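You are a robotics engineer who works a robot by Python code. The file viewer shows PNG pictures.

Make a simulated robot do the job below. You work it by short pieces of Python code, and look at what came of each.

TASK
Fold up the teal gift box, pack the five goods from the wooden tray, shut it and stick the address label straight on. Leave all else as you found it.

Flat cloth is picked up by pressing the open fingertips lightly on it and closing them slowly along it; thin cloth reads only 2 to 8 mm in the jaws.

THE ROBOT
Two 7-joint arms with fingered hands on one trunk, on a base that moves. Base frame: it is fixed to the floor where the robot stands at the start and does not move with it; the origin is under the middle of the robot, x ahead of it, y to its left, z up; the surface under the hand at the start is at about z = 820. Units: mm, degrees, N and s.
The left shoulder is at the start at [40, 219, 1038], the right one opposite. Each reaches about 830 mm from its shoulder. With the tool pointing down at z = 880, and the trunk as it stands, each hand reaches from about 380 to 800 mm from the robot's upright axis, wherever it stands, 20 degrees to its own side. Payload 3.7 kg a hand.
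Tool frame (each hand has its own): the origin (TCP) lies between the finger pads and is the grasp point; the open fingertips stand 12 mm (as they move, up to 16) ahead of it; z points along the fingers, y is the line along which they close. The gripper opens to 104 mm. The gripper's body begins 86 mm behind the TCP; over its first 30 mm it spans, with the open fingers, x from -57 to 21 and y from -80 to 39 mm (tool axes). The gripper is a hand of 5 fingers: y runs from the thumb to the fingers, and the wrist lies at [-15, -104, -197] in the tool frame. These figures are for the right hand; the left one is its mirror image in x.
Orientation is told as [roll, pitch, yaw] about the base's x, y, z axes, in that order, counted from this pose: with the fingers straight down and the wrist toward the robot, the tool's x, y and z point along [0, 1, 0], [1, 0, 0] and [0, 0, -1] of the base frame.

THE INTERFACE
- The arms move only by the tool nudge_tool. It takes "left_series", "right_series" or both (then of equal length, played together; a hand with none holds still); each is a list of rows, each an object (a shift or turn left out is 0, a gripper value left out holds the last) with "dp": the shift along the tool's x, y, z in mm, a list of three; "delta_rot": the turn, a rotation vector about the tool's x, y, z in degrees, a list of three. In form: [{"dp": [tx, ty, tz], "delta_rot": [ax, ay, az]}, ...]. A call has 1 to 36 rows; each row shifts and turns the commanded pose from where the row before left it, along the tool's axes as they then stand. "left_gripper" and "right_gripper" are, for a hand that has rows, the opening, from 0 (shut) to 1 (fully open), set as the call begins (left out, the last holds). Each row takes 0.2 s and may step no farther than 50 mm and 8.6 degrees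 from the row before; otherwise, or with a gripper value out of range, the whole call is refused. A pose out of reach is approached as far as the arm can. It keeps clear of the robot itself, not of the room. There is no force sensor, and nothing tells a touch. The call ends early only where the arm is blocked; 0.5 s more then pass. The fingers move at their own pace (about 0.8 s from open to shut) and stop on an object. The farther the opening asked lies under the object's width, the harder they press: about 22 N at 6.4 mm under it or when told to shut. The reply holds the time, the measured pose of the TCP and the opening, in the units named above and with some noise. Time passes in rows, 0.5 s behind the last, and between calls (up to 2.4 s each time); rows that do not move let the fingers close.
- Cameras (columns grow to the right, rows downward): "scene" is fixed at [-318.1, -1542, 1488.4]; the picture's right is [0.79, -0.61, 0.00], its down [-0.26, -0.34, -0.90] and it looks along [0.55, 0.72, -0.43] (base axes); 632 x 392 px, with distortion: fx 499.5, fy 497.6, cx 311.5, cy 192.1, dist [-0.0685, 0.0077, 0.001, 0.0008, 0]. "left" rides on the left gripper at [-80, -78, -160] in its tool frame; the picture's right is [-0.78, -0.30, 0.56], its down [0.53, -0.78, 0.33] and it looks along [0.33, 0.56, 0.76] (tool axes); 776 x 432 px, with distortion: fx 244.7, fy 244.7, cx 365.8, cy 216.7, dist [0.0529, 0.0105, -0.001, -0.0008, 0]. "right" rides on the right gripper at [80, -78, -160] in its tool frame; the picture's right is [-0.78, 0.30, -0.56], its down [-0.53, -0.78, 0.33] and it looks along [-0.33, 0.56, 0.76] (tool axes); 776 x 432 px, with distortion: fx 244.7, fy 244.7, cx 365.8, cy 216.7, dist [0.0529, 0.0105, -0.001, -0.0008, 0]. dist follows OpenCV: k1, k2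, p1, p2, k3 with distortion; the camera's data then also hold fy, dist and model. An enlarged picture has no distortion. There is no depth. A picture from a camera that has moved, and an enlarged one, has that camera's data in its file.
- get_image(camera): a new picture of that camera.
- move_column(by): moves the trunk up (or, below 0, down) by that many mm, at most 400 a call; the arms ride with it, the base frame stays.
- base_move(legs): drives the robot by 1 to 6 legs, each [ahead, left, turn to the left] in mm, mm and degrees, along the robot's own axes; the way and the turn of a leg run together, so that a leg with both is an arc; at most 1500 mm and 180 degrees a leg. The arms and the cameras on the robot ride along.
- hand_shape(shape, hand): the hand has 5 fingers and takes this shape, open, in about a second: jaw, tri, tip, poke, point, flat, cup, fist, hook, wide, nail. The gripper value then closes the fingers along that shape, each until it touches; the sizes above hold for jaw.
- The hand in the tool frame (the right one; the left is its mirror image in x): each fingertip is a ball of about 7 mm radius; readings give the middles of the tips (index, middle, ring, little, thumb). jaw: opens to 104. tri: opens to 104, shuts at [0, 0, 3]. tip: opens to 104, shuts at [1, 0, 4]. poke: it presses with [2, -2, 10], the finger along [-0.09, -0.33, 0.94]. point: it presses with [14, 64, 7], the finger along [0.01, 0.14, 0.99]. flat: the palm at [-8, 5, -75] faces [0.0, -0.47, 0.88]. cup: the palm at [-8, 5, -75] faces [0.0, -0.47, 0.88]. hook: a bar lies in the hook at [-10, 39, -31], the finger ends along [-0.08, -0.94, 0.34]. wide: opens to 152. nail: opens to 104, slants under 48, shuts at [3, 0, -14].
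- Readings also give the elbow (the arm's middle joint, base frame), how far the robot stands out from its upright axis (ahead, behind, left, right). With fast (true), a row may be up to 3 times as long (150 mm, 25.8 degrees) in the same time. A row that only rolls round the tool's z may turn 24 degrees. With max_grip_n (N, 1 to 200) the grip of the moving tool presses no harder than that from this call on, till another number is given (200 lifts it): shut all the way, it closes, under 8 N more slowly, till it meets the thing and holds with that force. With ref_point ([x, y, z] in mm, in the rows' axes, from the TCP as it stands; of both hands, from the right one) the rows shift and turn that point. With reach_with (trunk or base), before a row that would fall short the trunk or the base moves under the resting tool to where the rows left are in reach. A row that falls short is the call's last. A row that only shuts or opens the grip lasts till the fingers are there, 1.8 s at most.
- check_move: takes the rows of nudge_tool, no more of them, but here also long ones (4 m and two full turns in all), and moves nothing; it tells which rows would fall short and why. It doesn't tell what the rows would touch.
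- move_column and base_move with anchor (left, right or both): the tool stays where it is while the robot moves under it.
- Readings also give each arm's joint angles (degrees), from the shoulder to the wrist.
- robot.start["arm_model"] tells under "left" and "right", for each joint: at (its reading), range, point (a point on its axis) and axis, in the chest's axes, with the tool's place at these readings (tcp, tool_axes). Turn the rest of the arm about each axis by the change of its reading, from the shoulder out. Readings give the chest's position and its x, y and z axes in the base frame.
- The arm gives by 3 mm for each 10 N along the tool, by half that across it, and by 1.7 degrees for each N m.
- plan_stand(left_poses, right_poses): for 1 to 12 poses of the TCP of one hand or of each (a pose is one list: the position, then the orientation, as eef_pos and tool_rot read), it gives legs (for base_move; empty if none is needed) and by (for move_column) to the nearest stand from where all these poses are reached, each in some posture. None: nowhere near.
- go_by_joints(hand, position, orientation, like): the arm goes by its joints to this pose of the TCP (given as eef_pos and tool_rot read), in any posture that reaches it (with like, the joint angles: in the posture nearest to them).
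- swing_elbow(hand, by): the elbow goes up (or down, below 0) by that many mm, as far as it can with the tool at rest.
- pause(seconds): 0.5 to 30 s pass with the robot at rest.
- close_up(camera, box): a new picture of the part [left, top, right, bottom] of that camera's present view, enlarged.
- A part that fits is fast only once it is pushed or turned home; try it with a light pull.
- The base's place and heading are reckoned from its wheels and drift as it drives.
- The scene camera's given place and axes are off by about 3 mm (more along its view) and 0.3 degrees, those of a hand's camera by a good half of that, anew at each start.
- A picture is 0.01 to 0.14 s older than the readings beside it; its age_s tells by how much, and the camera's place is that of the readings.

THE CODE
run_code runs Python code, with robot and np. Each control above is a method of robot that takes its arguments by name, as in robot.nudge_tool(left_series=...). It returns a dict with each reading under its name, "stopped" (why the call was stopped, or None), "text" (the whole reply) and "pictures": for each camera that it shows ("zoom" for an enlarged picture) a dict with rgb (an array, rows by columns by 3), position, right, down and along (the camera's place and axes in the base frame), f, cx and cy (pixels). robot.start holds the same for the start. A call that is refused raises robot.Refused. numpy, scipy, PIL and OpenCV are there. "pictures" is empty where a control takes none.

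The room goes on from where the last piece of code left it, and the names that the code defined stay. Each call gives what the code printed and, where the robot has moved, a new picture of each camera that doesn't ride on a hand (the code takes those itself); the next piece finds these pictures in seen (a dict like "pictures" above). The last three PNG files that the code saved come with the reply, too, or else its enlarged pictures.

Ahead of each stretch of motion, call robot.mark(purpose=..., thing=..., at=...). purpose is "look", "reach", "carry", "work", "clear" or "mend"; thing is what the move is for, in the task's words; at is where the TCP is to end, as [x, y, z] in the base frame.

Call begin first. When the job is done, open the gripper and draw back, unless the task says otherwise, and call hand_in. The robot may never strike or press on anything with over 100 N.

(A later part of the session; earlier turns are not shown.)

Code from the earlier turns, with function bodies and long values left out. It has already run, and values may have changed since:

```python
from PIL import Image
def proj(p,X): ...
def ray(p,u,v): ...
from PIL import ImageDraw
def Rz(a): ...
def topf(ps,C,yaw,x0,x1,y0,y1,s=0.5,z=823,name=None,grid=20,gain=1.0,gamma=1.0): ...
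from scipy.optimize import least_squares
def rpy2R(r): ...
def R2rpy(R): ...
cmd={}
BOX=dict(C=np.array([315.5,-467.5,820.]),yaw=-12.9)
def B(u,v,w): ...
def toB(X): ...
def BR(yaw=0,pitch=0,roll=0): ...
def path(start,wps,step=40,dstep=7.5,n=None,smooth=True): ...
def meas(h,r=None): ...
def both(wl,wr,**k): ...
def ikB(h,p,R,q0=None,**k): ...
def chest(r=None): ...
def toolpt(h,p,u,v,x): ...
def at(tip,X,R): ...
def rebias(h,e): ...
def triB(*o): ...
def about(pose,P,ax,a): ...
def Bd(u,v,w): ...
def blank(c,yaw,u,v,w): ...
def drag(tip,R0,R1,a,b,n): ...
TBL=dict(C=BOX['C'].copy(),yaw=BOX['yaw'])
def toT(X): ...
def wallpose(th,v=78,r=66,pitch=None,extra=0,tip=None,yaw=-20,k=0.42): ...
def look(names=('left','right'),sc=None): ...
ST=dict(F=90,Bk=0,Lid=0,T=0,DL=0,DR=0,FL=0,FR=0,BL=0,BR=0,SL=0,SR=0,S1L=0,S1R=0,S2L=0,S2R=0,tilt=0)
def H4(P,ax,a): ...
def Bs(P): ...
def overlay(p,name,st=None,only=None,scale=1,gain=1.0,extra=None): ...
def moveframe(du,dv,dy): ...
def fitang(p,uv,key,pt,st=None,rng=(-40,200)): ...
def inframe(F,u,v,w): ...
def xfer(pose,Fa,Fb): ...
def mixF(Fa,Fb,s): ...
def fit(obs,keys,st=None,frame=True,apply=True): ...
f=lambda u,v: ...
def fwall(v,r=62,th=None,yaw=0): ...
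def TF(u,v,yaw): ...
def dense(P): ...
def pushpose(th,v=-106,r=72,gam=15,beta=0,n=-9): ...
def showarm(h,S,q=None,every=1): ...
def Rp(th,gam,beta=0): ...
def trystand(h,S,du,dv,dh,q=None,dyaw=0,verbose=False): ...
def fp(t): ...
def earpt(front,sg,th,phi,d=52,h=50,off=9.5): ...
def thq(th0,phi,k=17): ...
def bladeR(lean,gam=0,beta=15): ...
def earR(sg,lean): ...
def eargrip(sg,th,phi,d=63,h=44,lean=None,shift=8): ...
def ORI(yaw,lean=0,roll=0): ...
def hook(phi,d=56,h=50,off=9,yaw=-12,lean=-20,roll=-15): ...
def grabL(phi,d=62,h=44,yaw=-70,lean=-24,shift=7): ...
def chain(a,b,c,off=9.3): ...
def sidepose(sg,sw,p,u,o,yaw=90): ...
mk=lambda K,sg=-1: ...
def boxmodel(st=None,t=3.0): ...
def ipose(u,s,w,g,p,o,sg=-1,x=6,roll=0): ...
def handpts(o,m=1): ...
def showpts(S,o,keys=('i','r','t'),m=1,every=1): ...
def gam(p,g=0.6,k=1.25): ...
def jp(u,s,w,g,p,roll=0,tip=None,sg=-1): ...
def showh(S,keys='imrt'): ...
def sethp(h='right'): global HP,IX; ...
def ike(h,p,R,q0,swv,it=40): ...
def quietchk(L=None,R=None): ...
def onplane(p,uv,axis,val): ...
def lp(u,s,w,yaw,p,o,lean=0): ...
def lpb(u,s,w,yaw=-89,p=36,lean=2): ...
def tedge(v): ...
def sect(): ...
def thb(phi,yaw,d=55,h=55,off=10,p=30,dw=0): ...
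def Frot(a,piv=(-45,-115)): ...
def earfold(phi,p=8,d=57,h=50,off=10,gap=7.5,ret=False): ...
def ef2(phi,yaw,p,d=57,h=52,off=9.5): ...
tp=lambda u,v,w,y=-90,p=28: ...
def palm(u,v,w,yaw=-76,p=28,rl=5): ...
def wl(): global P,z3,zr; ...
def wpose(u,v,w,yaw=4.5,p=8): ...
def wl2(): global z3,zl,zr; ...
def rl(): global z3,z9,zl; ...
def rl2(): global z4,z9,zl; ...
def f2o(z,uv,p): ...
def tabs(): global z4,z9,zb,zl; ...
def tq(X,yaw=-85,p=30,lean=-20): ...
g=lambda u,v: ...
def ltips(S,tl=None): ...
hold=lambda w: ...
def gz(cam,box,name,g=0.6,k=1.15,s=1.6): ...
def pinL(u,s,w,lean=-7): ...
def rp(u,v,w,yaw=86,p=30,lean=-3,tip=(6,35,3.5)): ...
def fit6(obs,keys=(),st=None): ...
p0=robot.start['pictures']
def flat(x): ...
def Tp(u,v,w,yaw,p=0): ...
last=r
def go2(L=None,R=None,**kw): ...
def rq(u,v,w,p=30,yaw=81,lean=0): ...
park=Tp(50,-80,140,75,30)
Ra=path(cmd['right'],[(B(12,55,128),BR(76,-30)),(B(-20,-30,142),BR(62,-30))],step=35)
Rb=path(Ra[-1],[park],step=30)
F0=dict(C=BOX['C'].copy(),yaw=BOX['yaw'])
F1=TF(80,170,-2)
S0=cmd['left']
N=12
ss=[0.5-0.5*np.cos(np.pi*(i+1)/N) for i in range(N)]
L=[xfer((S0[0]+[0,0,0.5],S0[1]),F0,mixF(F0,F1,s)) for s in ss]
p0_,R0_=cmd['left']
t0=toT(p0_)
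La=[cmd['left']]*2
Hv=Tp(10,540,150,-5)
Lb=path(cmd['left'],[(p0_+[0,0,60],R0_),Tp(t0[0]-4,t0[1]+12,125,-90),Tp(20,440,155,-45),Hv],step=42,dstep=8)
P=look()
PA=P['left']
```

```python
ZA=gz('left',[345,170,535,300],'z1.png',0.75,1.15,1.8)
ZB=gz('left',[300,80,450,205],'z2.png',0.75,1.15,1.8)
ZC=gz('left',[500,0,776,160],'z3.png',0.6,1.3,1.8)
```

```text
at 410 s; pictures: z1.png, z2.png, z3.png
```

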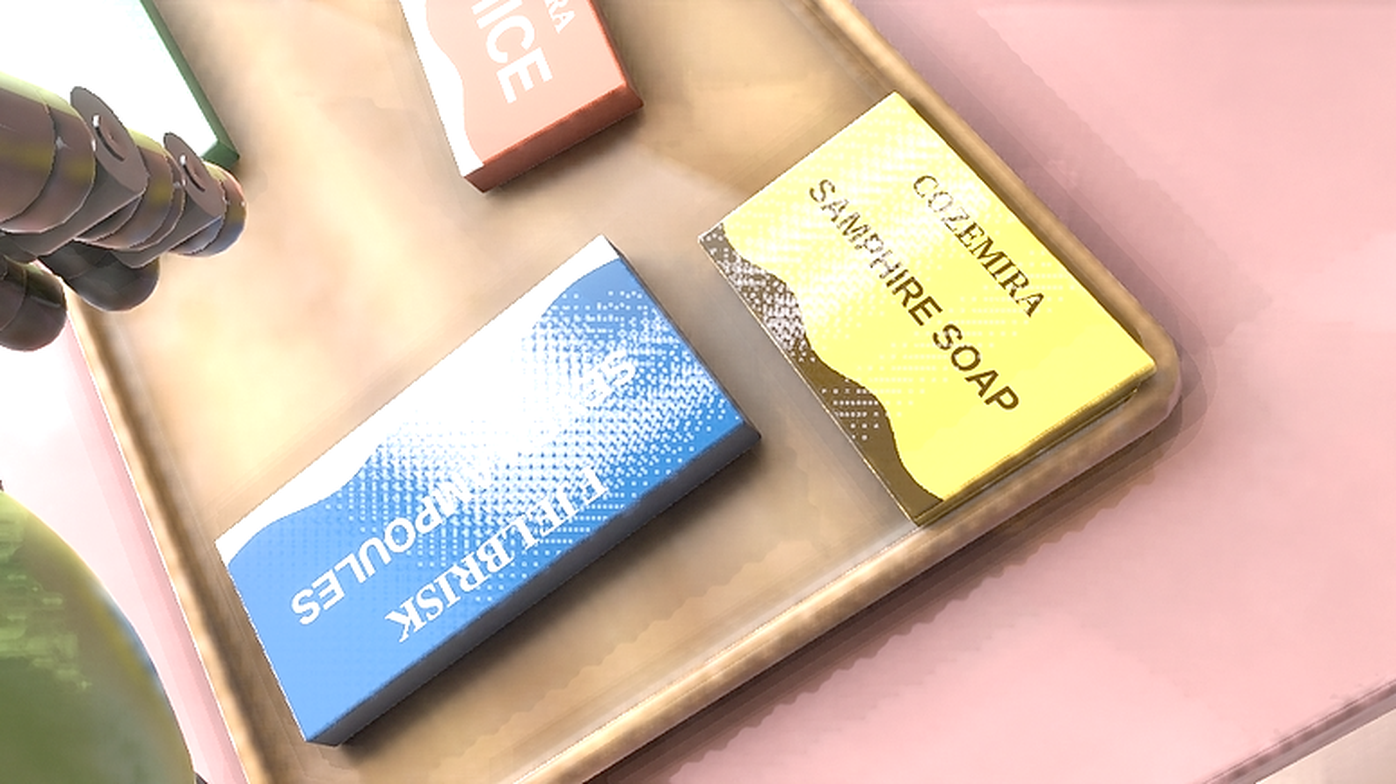

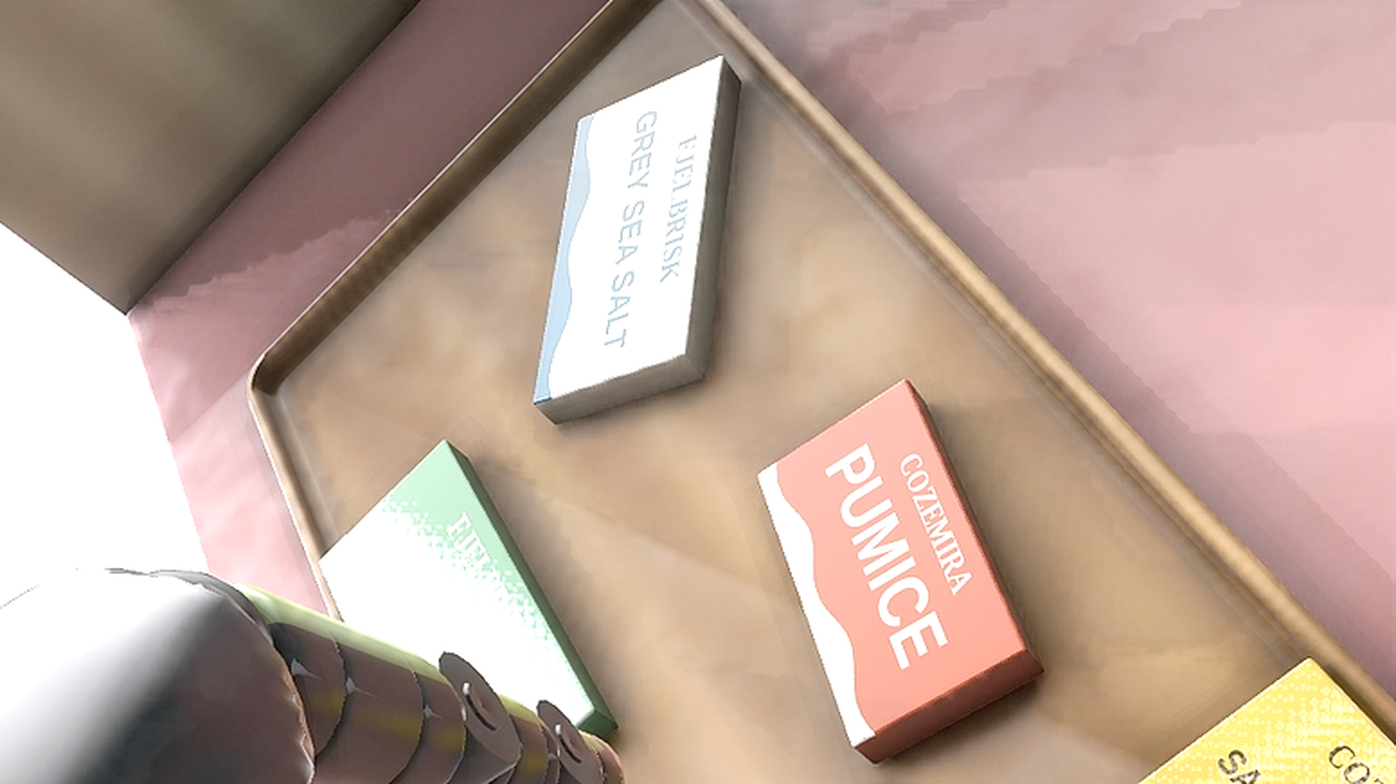

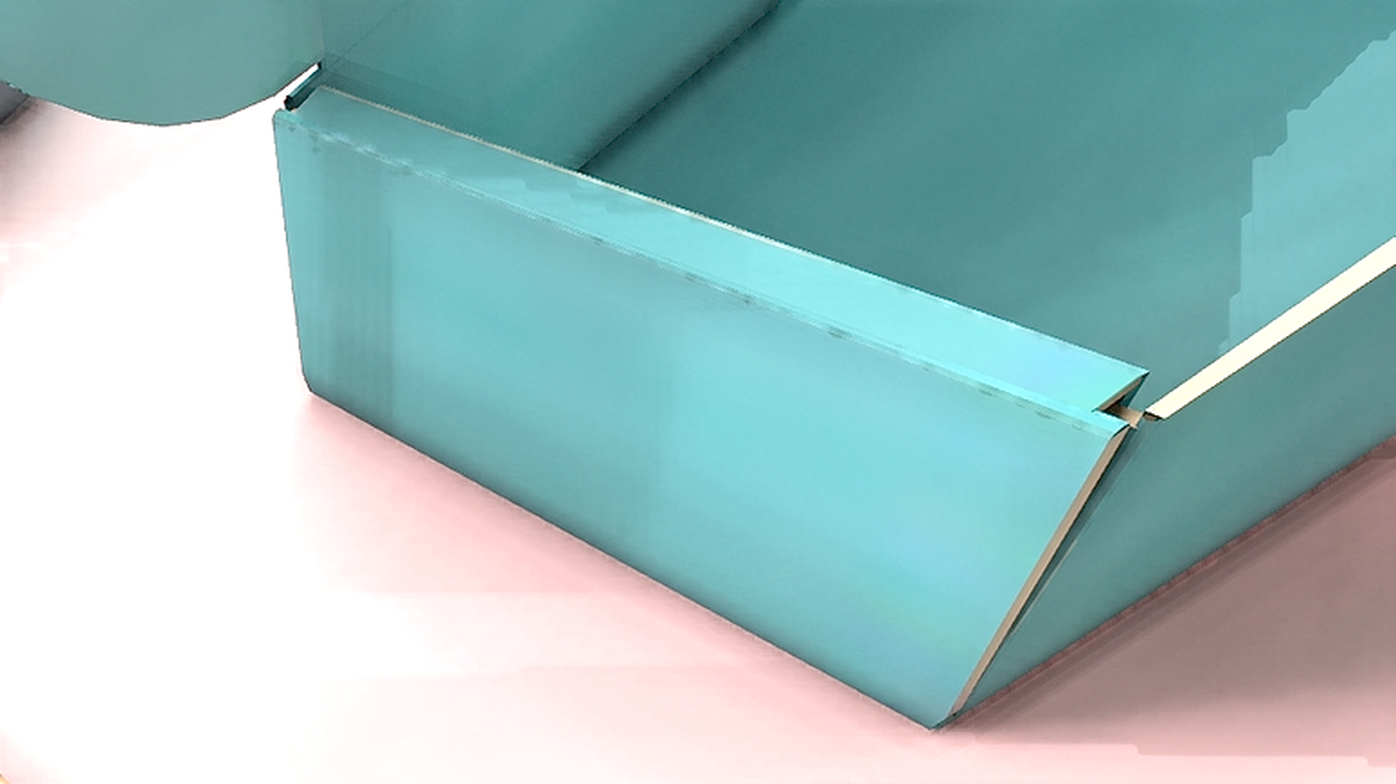

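```python
def cub(g):
    u,v,yaw,L,W,H,w0=g; c=np.array([[L/2,W/2],[L/2,-W/2],[-L/2,-W/2],[-L/2,W/2]])
    P=np.array([[*(np.array([u,v])+Rz(yaw)[:2,:2]@x),w] for w in (w0+H,w0) for x in c]); return P
def fitc(obs,g0,w0=5,free=range(6)):
    free=list(free); g=np.array(list(g0[:6])+[w0],float)
    def res(x):
        gg=g.copy(); gg[free]=x; P=cub(gg); out=[]
        for p,uv,i in obs:
            X=inframe(TBL,*P[i]); d=(X-p['position'])@p['along']; out+=list((proj(p,X)-np.array(uv))*d/p['f'])
        return np.r_[out,1e-3*(x-g[free])]
    o=least_squares(res,g[free]); g[free]=o.x; print(g.round(1),'rms',np.sqrt(np.mean(o.fun**2)).round(2)); return g
def ob(p,s,d): return [(p,(uv[0]/s,uv[1]/s),i) for i,uv in d.items()]
G={}
# index 0: far-left,1: far-right,2: near-right,3: near-left (yaw 0 = long side along u); +4 = bottom
OB={'blue':ob(ZA,1.8,{0:(216,543),1:(603,235),2:(752,423),3:(306,739),6:(761,437),7:(338,746)}),
'yellow':ob(ZA,1.8,{0:(699,238),1:(895,92),2:(1155,366),3:(916,523)}),
'red':ob(ZB,1.8,{0:(757,473),1:(906,379),2:(1027,648),3:(853,745),6:(1043,670),7:(876,764)}),
'salt':ob(ZB,1.8,{0:(578,119),1:(722,56),2:(686,353),3:(534,404),5:(741,82),6:(704,377),7:(555,424)}),
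'green':ob(ZB,1.8,{0:(319,562),1:(444,439),2:(594,709),5:(467,458),6:(618,728)})}
g0={'blue':(66,553,0,56,118,20),'yellow':(45,456,0,73,48,22),'red':(170,485,-10,88,43,20),'salt':(328,487,-35,105,52,20),'green':(255,595,0,125,56,20)}
for k in OB: print(k,end=' '); G[k]=fitc(OB[k],g0[k])
obs=[(ZC,(1146/1.8,412/1.8),'F',5),(ZC,(932/1.8,729/1.8),'SL',0),(ZC,(310/1.8,392/1.8),'SL',3),(ZC,(275/1.8,115/1.8),'SL',2)]
pr=P['right']
obs+=[(pr,(250,245),'SR',0),(pr,(347,274),'SR',3),(pr,(282,123),'F',5),(pr,(279,198),'F',1)]
fit(obs[:4],[],apply=False); fit(obs[4:],[],apply=False); print(toT(BOX['C']))
overlay(pr,'right.png',scale=1.6,gain=1.5,only=['SL','F','Bk','SR','Lid','DL','DR','T'])
```

```text
blue [ 71.1 556.1   1.6  55.3 120.1  12.4   5. ] rms 0.39
yellow [-20.8 461.9   0.2  33.3  21.8 176.5   5. ] rms 0.06
red [178.6 485.7 -11.3  89.6  44.5  11.3   5. ] rms 0.18
salt [343.5 488.3 -33.8 109.6  54.6  11.2   5. ] rms 0.2
green [265.2 599.4   1.3 130.   57.6  11.4   5. ] rms 0.1
frame [10.1  5.1  3.2] {} res mm [-0.2  1.6  1.1 -0.5 -1.2 -1.5  0.1  0.2]
frame [7.3 7.8 3.1] {} res mm [-0.9 -1.1  0.3  0.  -0.5  0.8  0.9  0.7]
[ 80. 170.   0.]
at 410 s; pictures: right.png
```

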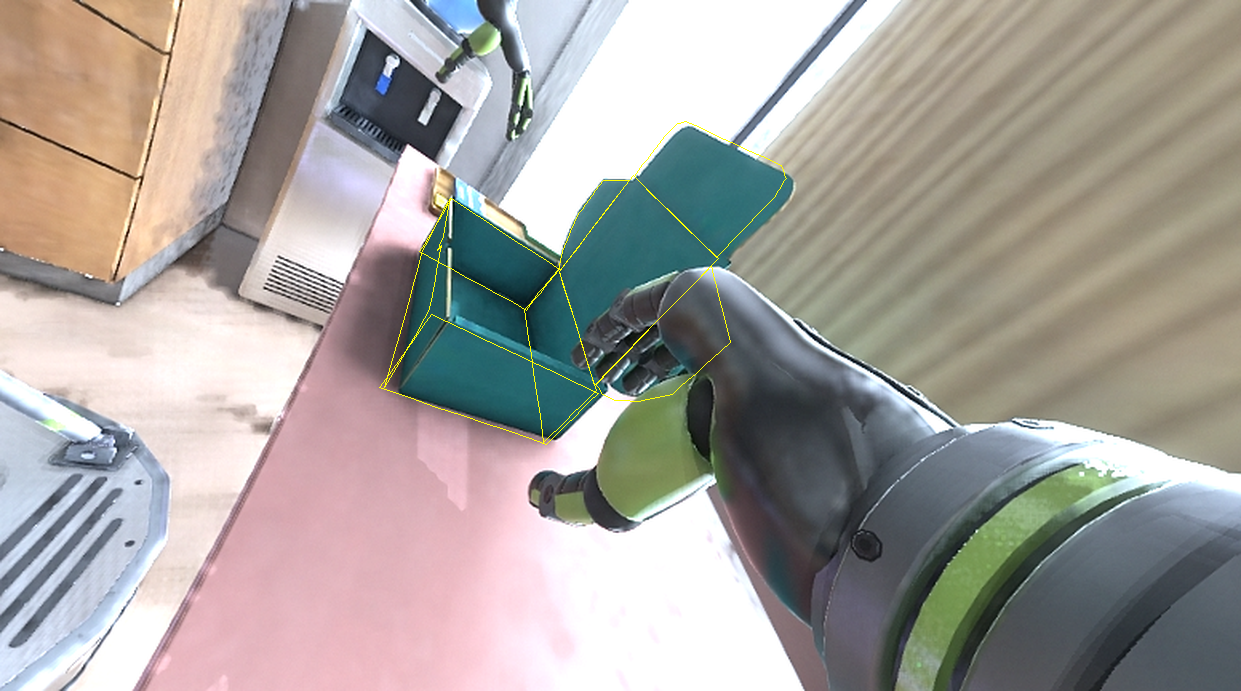

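```python
fit(obs,[],apply=True); print(toT(BOX['C']),BOX['yaw']-TBL['yaw'])
ZY=gz('left',[440,178,540,262],'z1.png',0.9,1.1,1.6)
ZG=gz('left',[296,125,366,185],'z2.png',0.9,1.1,1.6)
c=proj(P['right'],inframe(TBL,40,460,15)); ZR=gz('right',[int(c[0])-22,int(c[1])-22,int(c[0])+30,int(c[1])+14],'z3.png',0.9,1.0,1.6)
```

```text
frame [7.9 6.  2.8] {} res mm [-0.5  3.3  0.8  1.3 -0.6 -0.7  0.7  0.9 -1.2 -0.1  0.6  1.7  0.4  1.9  0.7  1.4]
[ 88.1 175.7   0. ] 0.7966464848317045
at 414 s; pictures: z1.png, z2.png, z3.png
```

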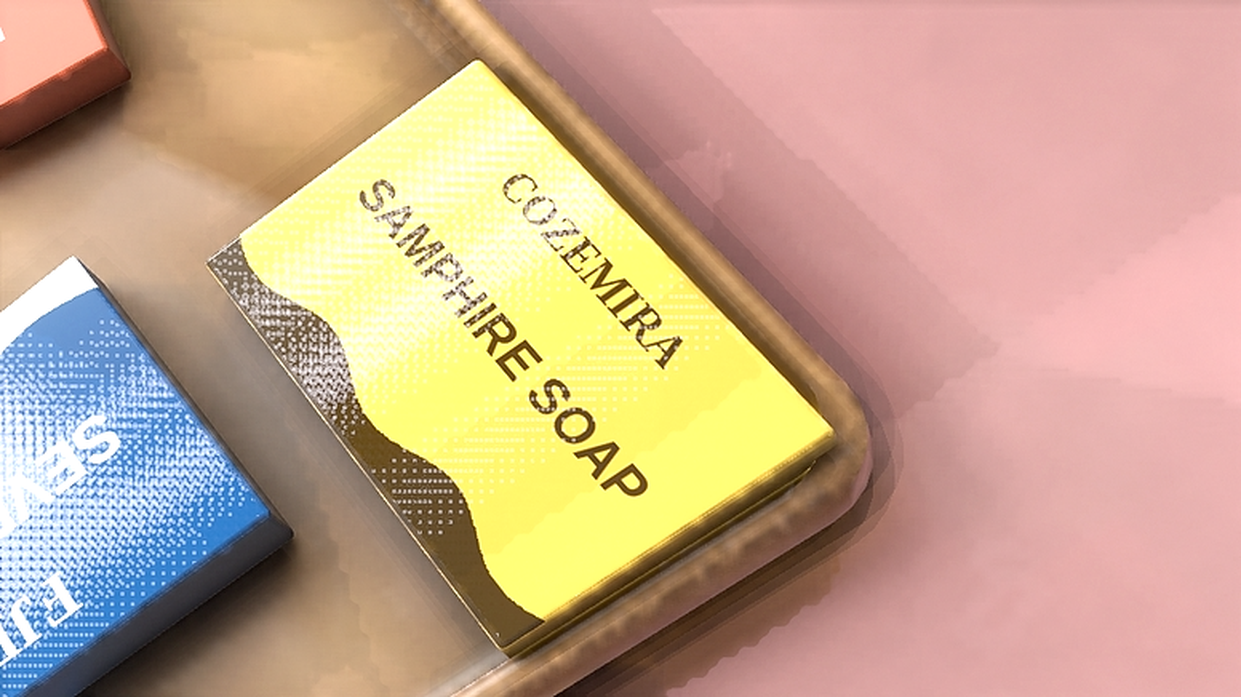

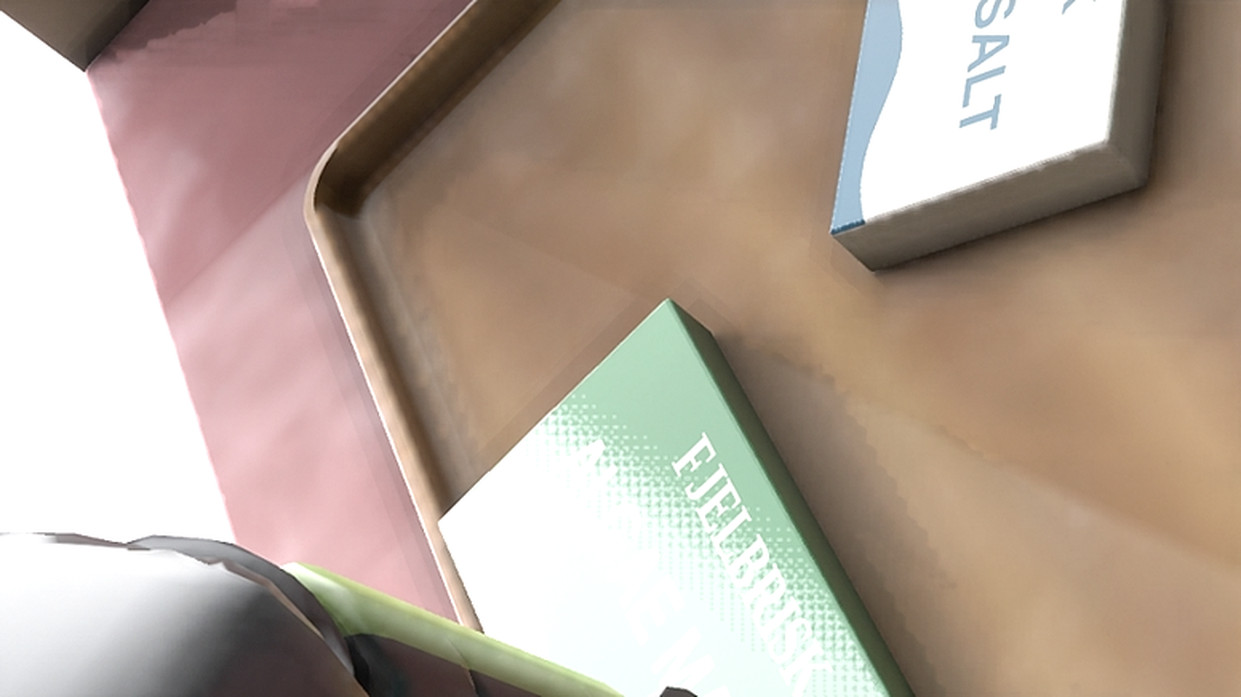

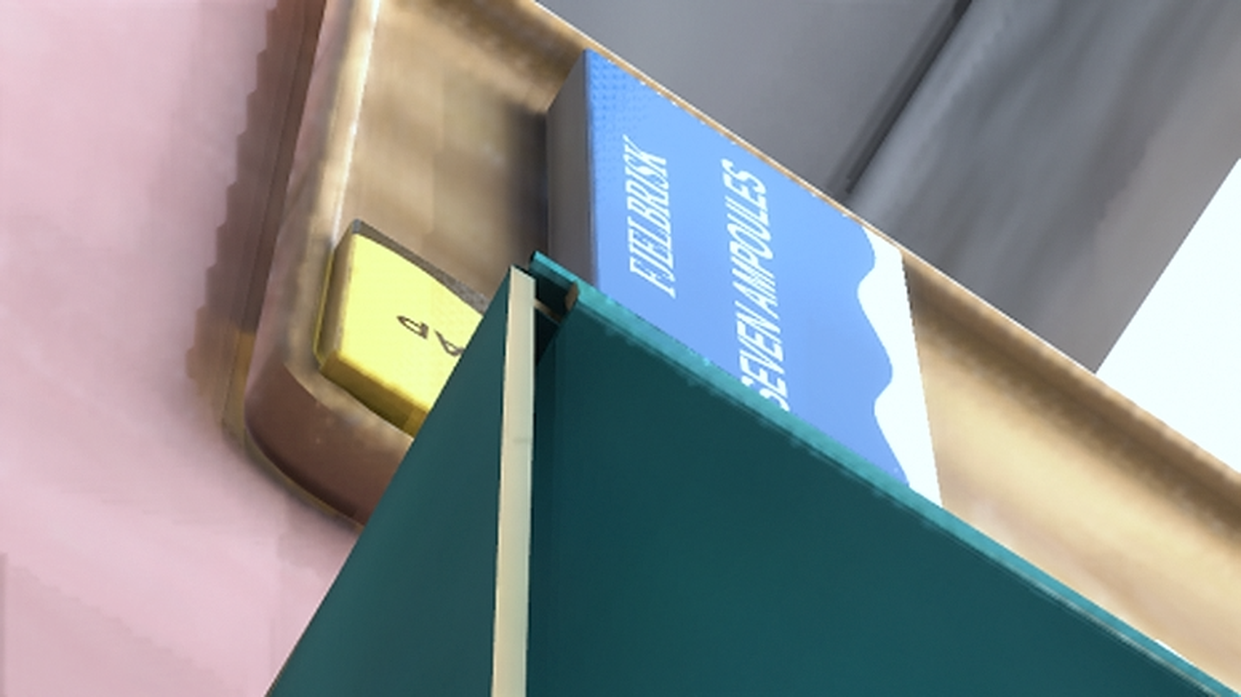

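```python
def triT(*a):
    Rs=[ray(p,*uv) for p,uv in a]; A=sum(np.eye(3)-np.outer(d,d)/(d@d) for o,d in Rs); b=sum((np.eye(3)-np.outer(d,d)/(d@d))@o for o,d in Rs); X=np.linalg.solve(A,b)
    return toT(X).round(1),[round(float(np.linalg.norm(np.cross(X-o,d))/np.linalg.norm(d)),1) for o,d in Rs]
s=lambda uv,k:(uv[0]/k,uv[1]/k)
print('blue top NL',triT((ZR,s((590,50),1.6)),(ZA,s((306,739),1.8))))
print('blue bot NL',triT((ZR,s((548,112),1.6)),(ZA,s((338,746),1.8))))
print('blue top FL',triT((ZR,s((900,252),1.6)),(ZA,s((216,543),1.8))))
print('yel top NL',triT((ZR,s((357,220),1.6)),(ZY,s((499,636),1.6))))
print('yel top NR',triT((ZR,s((335,353),1.6)),(ZY,s((833,430),1.6))))
print('rim corner',triT((ZR,s((303,385),1.6)),(ZY,s((860,445),1.6))))
S0l=p0['left']
print('start: pumice FL',triT((S0l,(436,309)),(ZB,s((757,473),1.8))),'NR',triT((S0l,(470,391)),(ZB,s((1027,648),1.8))))
print('start: salt FR',triT((S0l,(460,208)),(ZB,s((722,56),1.8))),'NL',triT((S0l,(404,259)),(ZB,s((534,404),1.8))))
print('start: green FR',triT((S0l,(388,254)),(ZB,s((444,439),1.8))))
```

```text
blue top NL (array([ 40.1, 614.1,  19.5]), [1.3, 1.3])
blue bot NL (array([ 39.3, 613.3,   7.7]), [1.2, 1.2])
blue top FL (array([ 94.4, 615.8,  19.9]), [1.0, 1.0])
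yel top NL (array([  9.8, 479.9,  19.8]), [1.8, 1.8])
yel top NR (array([  9.5, 431.4,  19.5]), [1.4, 1.4])
rim corner (array([  7.8, 429.6,  14.3]), [1.1, 1.1])
start: pumice FL (array([229.1, 498.5,  14.5]), [0.4, 0.4]) NR (array([132.3, 473.2,  13.9]), [0.8, 0.8])
start: salt FR (array([379. , 432.7,  11.7]), [2.2, 2.2]) NL (array([314. , 540.4,  14.6]), [1.2, 1.2])
start: green FR (array([328.9, 570.1,  16.7]), [1.7, 1.7])
at 414 s; pictures: none, as the robot has not moved
```

```python
def gp(g,w,dyaw=0,x=5,p=0,y=0):
    R=Rz(TBL['yaw']+g[2]+dyaw)@rpy2R([0,-p,0]); return (inframe(TBL,g[0],g[1],w)-R@np.array([x,y,0.]),R)
H=gp(G['blue'],62)
L=path(cmd['left'],[H],step=35)
robot.mark(purpose='reach',thing='ampoules pack (blue)',at=list(map(float,gp(G['blue'],20)[0])))
go2(L,None,lg=0.74)
def stT(h='left'):
    p,R=meas(h); print(h,'T',toT(p).round(1),'err',(toT(p)-toT(cmd[h][0])).round(1),'rpy',R2rpy(Rz(-TBL['yaw'])@R).round(1),'w',last[h+'_width']); print(toT(p+np.array(last[h+'_fingertips'])@R.T).round(1).tolist())
stT()
PB=robot.get_image(camera='left')['pictures']['left']
def ovg(p,name,keys=None,scale=1.6,g=0.9,k=1.1):
    I=Image.fromarray(np.clip(255*(p['rgb']/255.)**g*k,0,255).astype(np.uint8)); I=I.resize((int(I.width*scale),int(I.height*scale)),Image.LANCZOS); D=ImageDraw.Draw(I)
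    for n,gg in G.items():
        if keys and n not in keys: continue
        q=(proj(p,np.array([inframe(TBL,*x) for x in cub(gg)]))+0.5)*scale-0.5
        for a in q: D.ellipse([a[0]-2,a[1]-2,a[0]+2,a[1]+2],outline='red')
    I.save(name)
G['yellow']=fitc(OB['yellow'],(45,456,0,73,48,12.5),free=range(5))
ovg(PB,'left.png')
ZD=gz('left',[340,150,600,310],'z1.png',0.9,1.1,1.8)
```

```text
left B [-11.1 375.1  62.7] err [ 0.4 -0.5  0.7] rpy [0.2 0.  0.8] aerr 0.2 w 77.8 q [ 29.  88. -56. 122.  40. -44.  59.]
   index [ 34.2 369.6  58.3] mid [ 33.8 386.4  58.4] thumb [-57.3 375.3  58.8] | tool [-6.2, 45.3, 4.4] [0.8, -46.2, 3.9]
left T [ 71.7 550.6  62.7] err [ 0.4 -0.5  0.7] rpy [0.2 0.  1.6] w 77.8
[[117.2, 545.7, 58.3], [116.5, 562.5, 58.4], [118.0, 578.8, 63.1], [117.6, 593.8, 76.8], [25.5, 550.2, 58.8]]
[ 48.  456.1   0.2  75.2  49.2  12.5   5. ] rms 0.1
at 416 s; pictures: scene, left.png, z1.png
```

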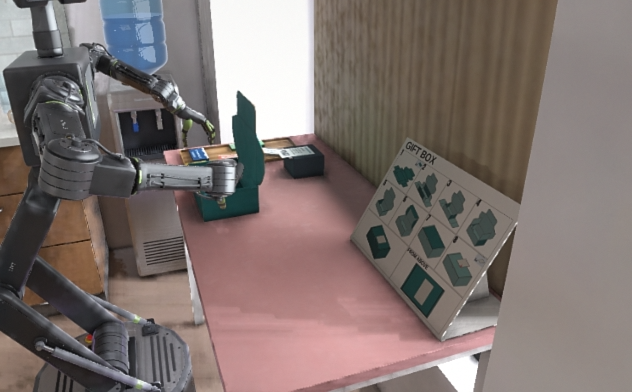

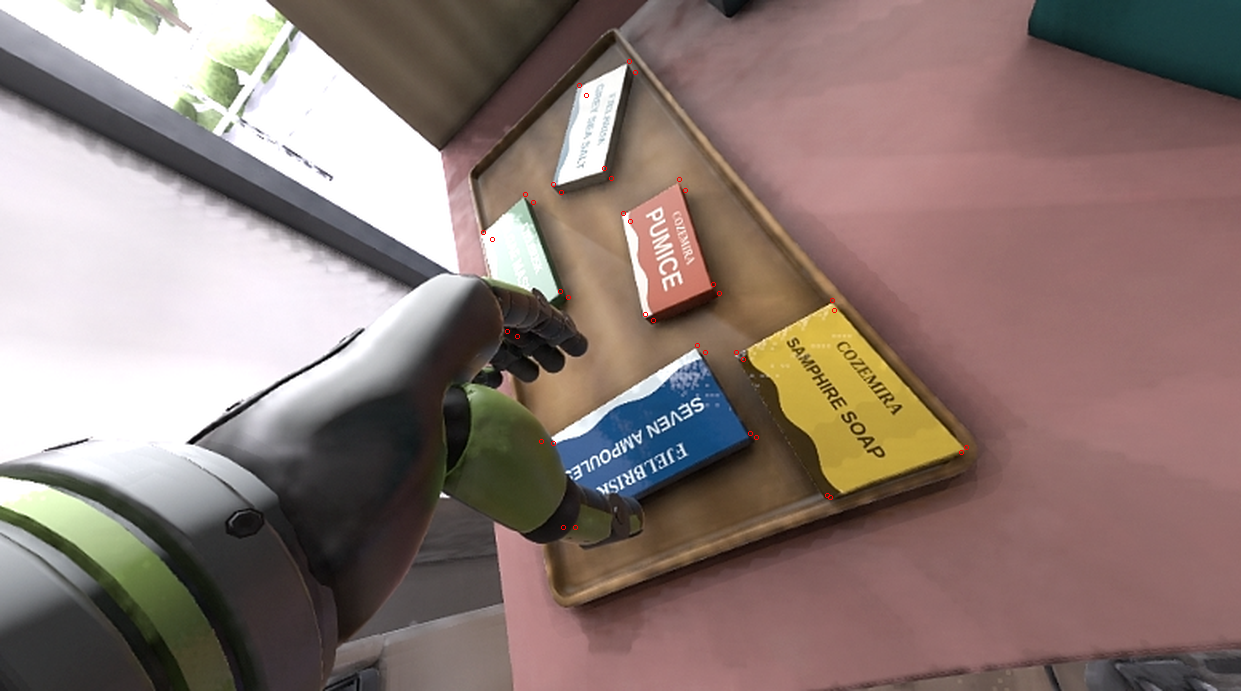

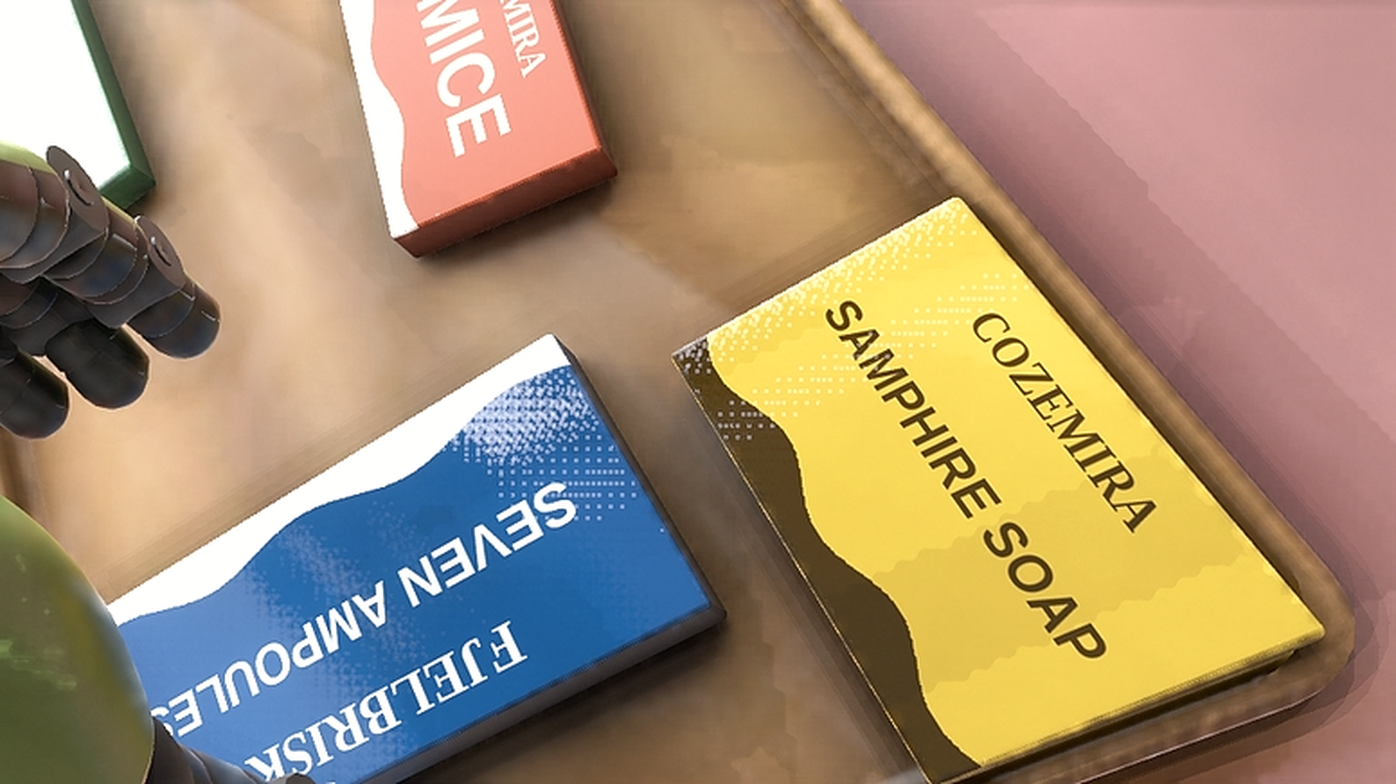

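```python
OB['blue']+=ob(ZD,1.8,{1:(553,335),2:(712,604),6:(725,619),5:(571,349)})+ob(ZR,1.6,{3:(590,50),7:(548,112),0:(900,252)})
OB['yellow']+=ob(ZD,1.8,{0:(671,355),1:(958,196),2:(1324,633)})+ob(ZR,1.6,{3:(357,220),2:(335,353)})
OB['red']+=ob(ZD,1.8,{2:(602,147),3:(394,238),6:(618,174),7:(416,257)})
for k in ('blue','red'): print(k,end=' '); G[k]=fitc(OB[k],G[k],free=range(7))
G['yellow']=fitc(OB['yellow'],G['yellow'],w0=5.5,free=range(6))
for w_ in (5,6,7): fitc(ob(ZD,1.8,{1:(553,335),2:(712,604),6:(725,619),5:(571,349)}),G['blue'],w0=w_,free=[0,1,3,5])
```

```text
blue [ 68.9 555.6   2.   54.9 118.   11.8   8.1] rms 0.73
red [154.3 484.  -11.4  81.4  39.6   9.9  34.5] rms 0.33
[ 46.6 456.7   0.3  74.9  48.8  13.7   5.5] rms 0.55
[ 70.  556.7   2.   56.3 118.    9.8   5. ] rms 0.25
[ 69.7 556.6   2.   56.1 118.    9.7   6. ] rms 0.25
[ 69.3 556.5   2.   55.8 118.    9.7   7. ] rms 0.25
at 416 s; pictures: none, as the robot has not moved
```

```python
G['blue'][:3]=[69.5,556,1.8]
Pk=gp(G['blue'],20.3)
go2(path(cmd['left'],[Pk],step=16),None,quiet=True); stT()
go2([Pk],None,lg=0.0,max_grip_n=12,quiet=True); stT()
robot.mark(purpose='carry',thing='ampoules pack (blue)',at=list(map(float,B(3,-32,18))))
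Up=(Pk[0]+Rz(TBL['yaw'])@[0,-4,30],Pk[1])
go2(path(Pk,[Up],step=16),None,quiet=True); stT()
PC=robot.get_image(camera='left')['pictures']['left']; ovg(PC,'left.png')
```

```text
left T [ 70.1 550.7  20.7] err [ 0.5 -0.3  0.4] rpy [0.2 0.  1.6] w 77.8
[[116.2, 546.1, 16.4], [114.9, 562.5, 16.4], [116.5, 578.9, 21.1], [116.0, 593.8, 34.8], [23.9, 550.2, 16.8]]
left T [ 70.1 550.8  21.1] err [ 0.4 -0.2  0.8] rpy [ 0.3 -0.   1.6] w 48.6
[[99.9, 545.9, 16.6], [99.1, 562.1, 17.6], [97.4, 579.0, 20.6], [95.7, 592.5, 33.4], [34.4, 549.1, 17.9]]
left T [ 68.4 546.4  51.6] err [-1.2 -0.6  1.3] rpy [0.2 0.  1.5] w 47.5
[[97.6, 541.3, 48.1], [97.5, 558.5, 47.5], [94.9, 574.5, 52.2], [91.9, 588.7, 63.8], [30.9, 545.2, 48.4]]
at 420 s; pictures: scene, left.png
```

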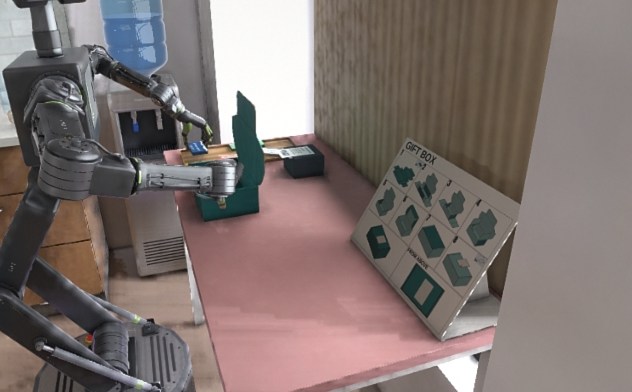

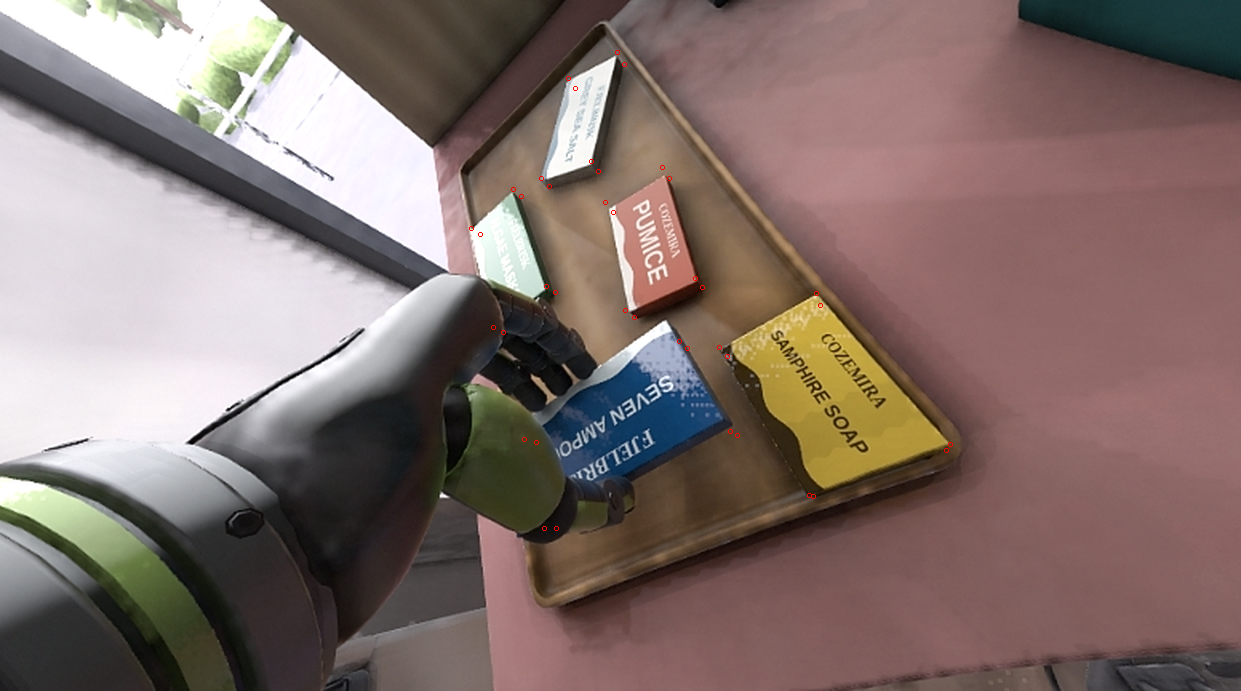

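```python
def intool(p,uv,z,h='left'):
    pp,R=meas(h); o,d=ray(p,*uv); o=(o-pp)@R; d=d@R; return o+d*(z-o[2])/d[2]
for z in (0,2,4): print(z,[intool(PC,(a/1.6,b/1.6),z).round(1) for a,b in [(667,321),(728,420),(640,474),(548,403)]])
def bp(u,v,w,yaw=0,x=5,y=0,p=0):
    R=BR(yaw,-p); return (B(u,v,w)-R@np.array([x,y,0.]),R)
Pl=bp(3,-28,18,0,y=-3)
W=[Tp(72,500,105,1),bp(0,170,128,0),bp(0,10,122,0),bp(2,-26,70,0,y=-3),bp(3,-28,30,0,y=-3)]
L=path(cmd['left'],W,step=42); print(len(L),quietchk(L,None))
for S in L: print(toB(S[0]).round(),end=' ')
```

```text
0 [array([-54. ,  24.1,   0. ]), array([-56. , -30.3,   0. ]), array([-12.4, -33.4,   0. ]), array([22.9, 21.9,  0. ])]
2 [array([-53.6,  25.4,   2. ]), array([-55.7, -29.7,   2. ]), array([-11.5, -32.8,   2. ]), array([24.2, 23.2,  2. ])]
4 [array([-53.3,  26.7,   4. ]), array([-55.4, -29.1,   4. ]), array([-10.7, -32.3,   4. ]), array([25.5, 24.4,  4. ])]
12 every row is in reach
[-13. 346.  88.] [-11. 316. 108.] [ -8. 278. 117.] [ -5. 236. 124.] [ -1. 192. 127.] [  0. 150. 128.] [ -0. 105. 127.] [ -1.  60. 126.] [ -1.  21. 124.] [  2. -10. 112.] [  5. -31.  71.] [  6. -33.  30.]
at 420 s; pictures: scene
```

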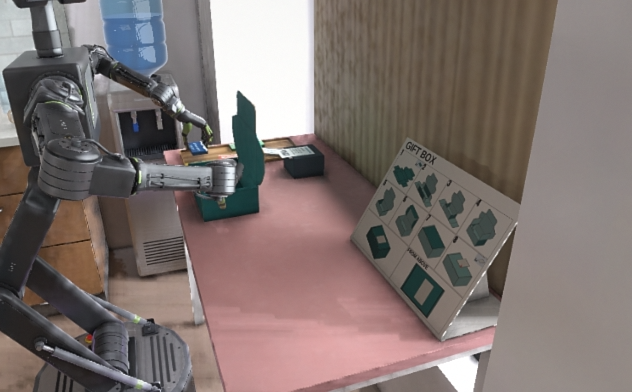

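```python
Pl=bp(2,-28,17.5,-2,x=4.5,y=-4.5)
W=[Tp(72,500,105,1),bp(0,170,128,0),bp(-3,10,122,-1),bp(0,-26,70,-2,y=-4),bp(2,-28,28,-2,x=4.5,y=-4.5)]
L=path(cmd['left'],W,step=42)+path(W[-1],[Pl],step=6)
robot.mark(purpose='carry',thing='ampoules pack (blue)',at=list(map(float,Pl[0])))
go2(L,None)
P=look(); overlay(P['left'],'left.png',scale=1.6,gain=1.5,only=['SL','F','Bk','SR']); gz('right',[230,100,400,290],'right.png',0.7,1.2)
```

```text
left B [  5.9 -36.   22.5] err [-0.5 -3.4  5. ] rpy [-0.1 -0.3 -2. ] aerr 0.3 w 47.5 q [ 47.  14. -78. 105.  13. -94.  78.]
   index [ 34.7 -42.9  19.2] mid [ 35.1 -25.9  18.7] thumb [-30.2 -35.   19. ] | tool [-5.8, 29.0, 3.5] [-0.2, -36.1, 3.3]
at 423 s; pictures: scene, left.png, right.png
```

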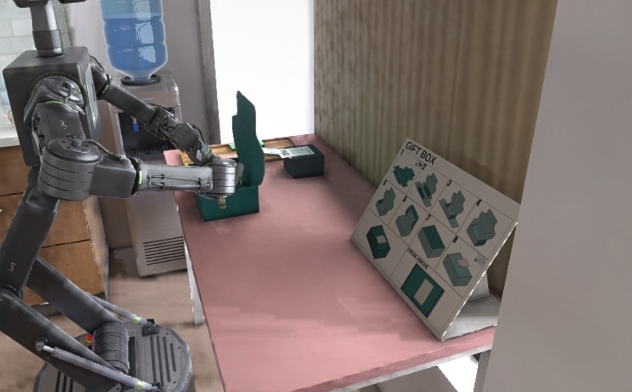

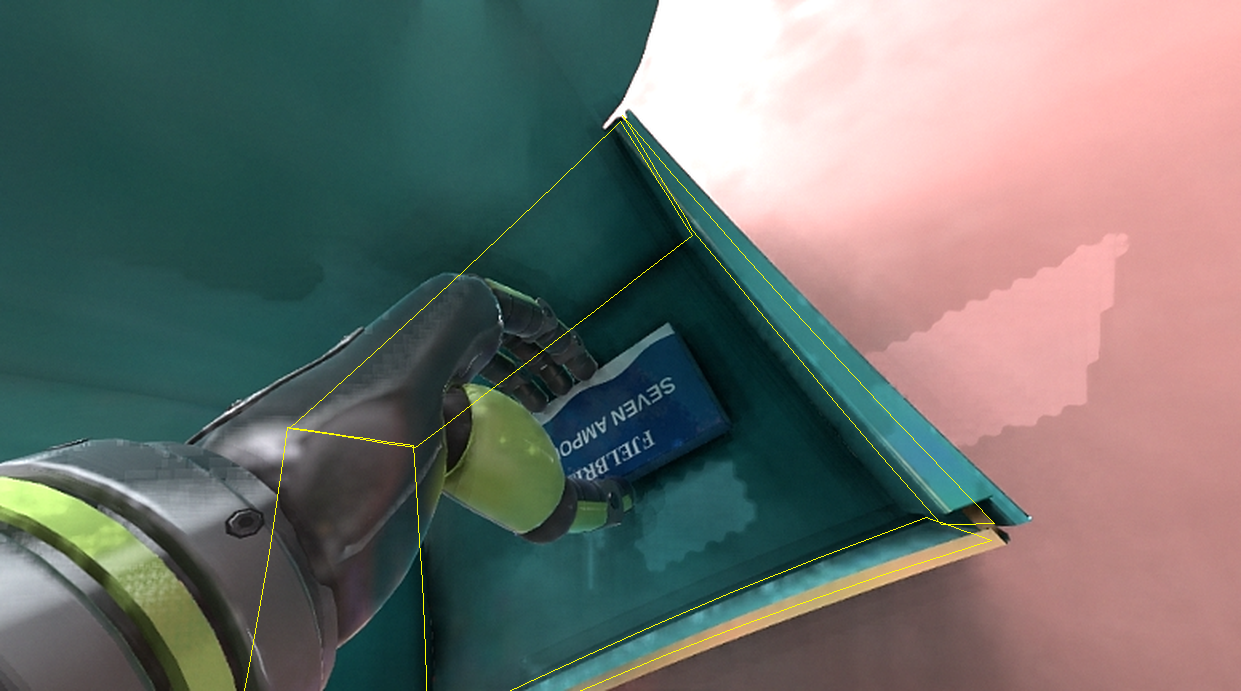

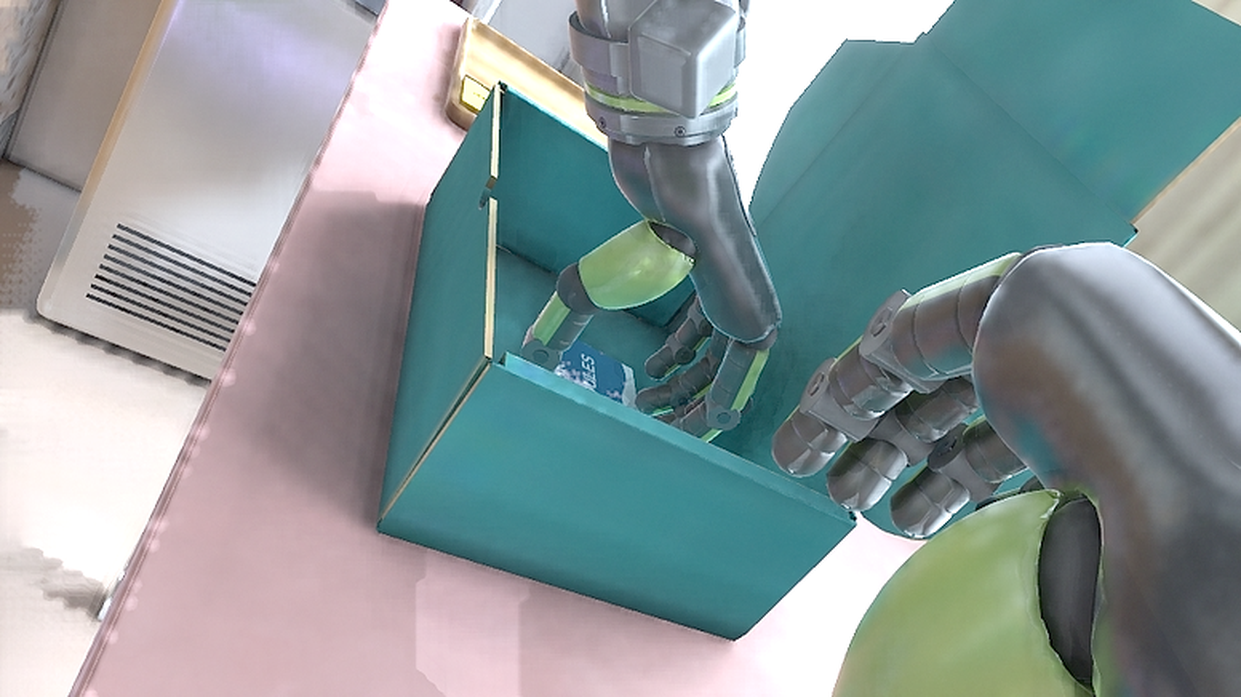

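```python
Pr=(cmd['left'][0]+[0,0,2.5],cmd['left'][1])
W=[(Pr[0]+[0,0,45],Pr[1]),bp(-4,-5,118,0),bp(0,170,130,0),Tp(150,500,115,0),Tp(250,585,85,1)]
L=path(Pr,W,step=44); print(len(L),quietchk(L,None))
robot.mark(purpose='clear',thing='ampoules pack (blue)',at=list(map(float,W[1][0])))
go2([Pr,Pr]+L[:2],None,lg=0.68,max_grip_n=200)
PD=robot.get_image(camera='left')['pictures']['left']; overlay(PD,'left.png',scale=1.6,gain=1.7,only=['SL','F','Bk','SR'])
```

```text
14 every row is in reach
left B [ -0.5 -20.7 109.2] err [-0.6 -0.1  2.4] rpy [ 0.  -0.1 -0.8] aerr 0.2 w 71.9 q [  54.   14.  -71.  115.   21. -107.   78.]
   index [ 42.3 -28.1 105.6] mid [ 42.6 -10.4 105. ] thumb [-44.  -19.9 106.1] | tool [-6.8, 42.9, 3.7] [0.2, -43.5, 3.0]
at 425 s; pictures: scene, left.png
```

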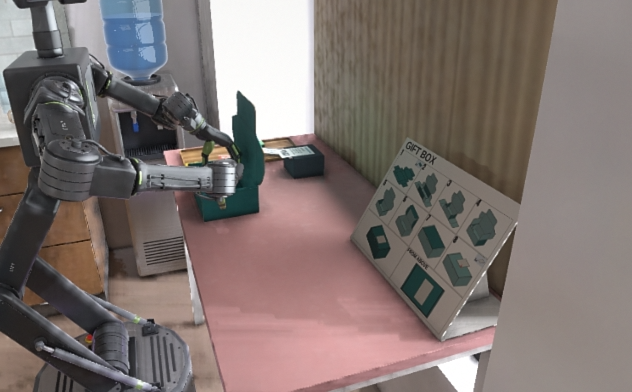

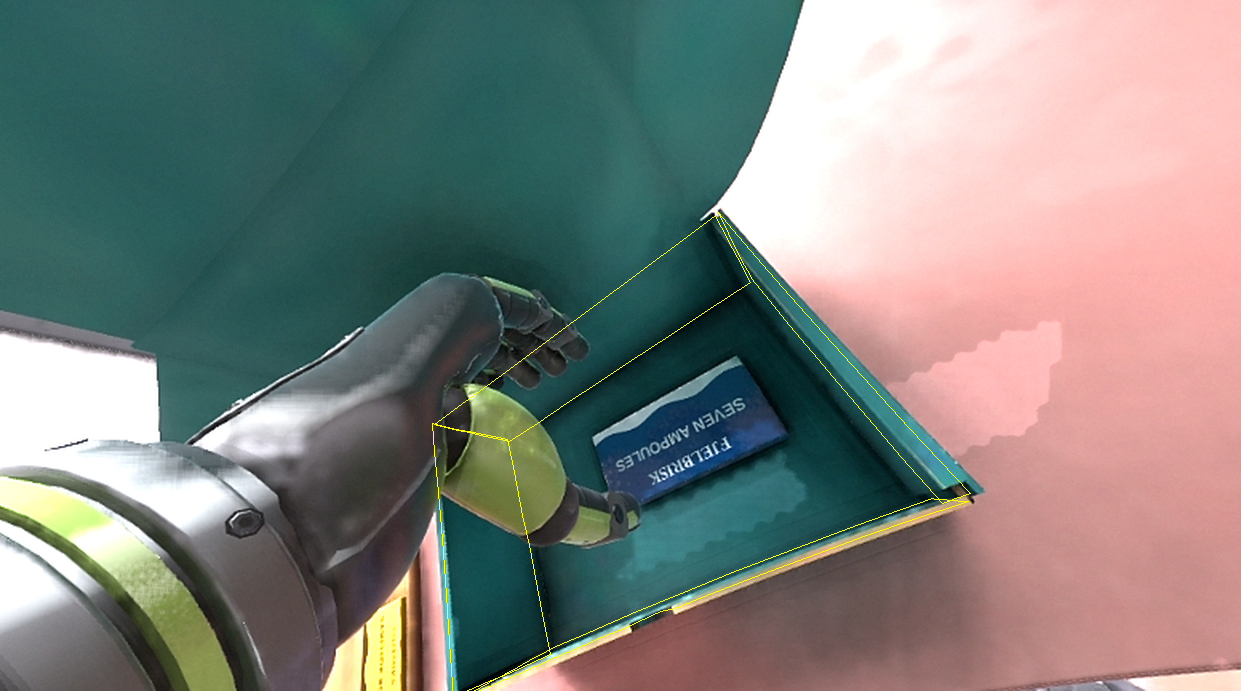

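```python
for w_ in (15,18): print([onplane(PD,(a/1.6,b/1.6),2,w_).round(1) for a,b in [(593,436),(735,356),(787,430)]])
Hg=Tp(258,590,70,1)
L=path(cmd['left'],[bp(-4,40,128,0),bp(0,180,130,0),Tp(140,500,115,0),Hg],step=44); print(len(L),quietchk(L,None))
robot.mark(purpose='reach',thing='algae masks pack (green)',at=list(map(float,inframe(TBL,262,590,12))))
go2(L,None,lg=1.0,quiet=True)
last=robot.hand_shape(shape='wide',hand='left'); stT(); print(last['left_fingertips'])
PE=robot.get_image(camera='left')['pictures']['left']; G['red']=fitc(OB['red'][:6],(178,485,-11,89,44,11),w0=5); ovg(PE,'left.png')
```

```text
[array([32.6, 31.7, 15. ]), array([ 29.2, -86.5,  15. ]), array([-25.5, -87.2,  15. ])]
[array([31.2, 30.2, 18. ]), array([ 27.9, -86.6,  18. ]), array([-26.1, -87.3,  18. ])]
12 every row is in reach
left T [258.4 590.3  70.9] err [0.4 0.3 0.9] rpy [0.  0.  0.9] w 148.7
[[341.0, 585.7, 84.0], [338.7, 602.6, 82.0], [338.8, 618.8, 85.4], [331.1, 636.5, 103.1], [174.9, 588.9, 84.8]]
[[-5.9, 82.5, -13.1], [11.1, 80.5, -11.1], [27.3, 80.8, -14.5], [45.1, 73.4, -32.2], [-0.1, -83.5, -13.9]]
[178.6 485.7 -11.3  89.6  44.5  11.3   5. ] rms 0.18
at 429 s; pictures: scene, left.png
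```

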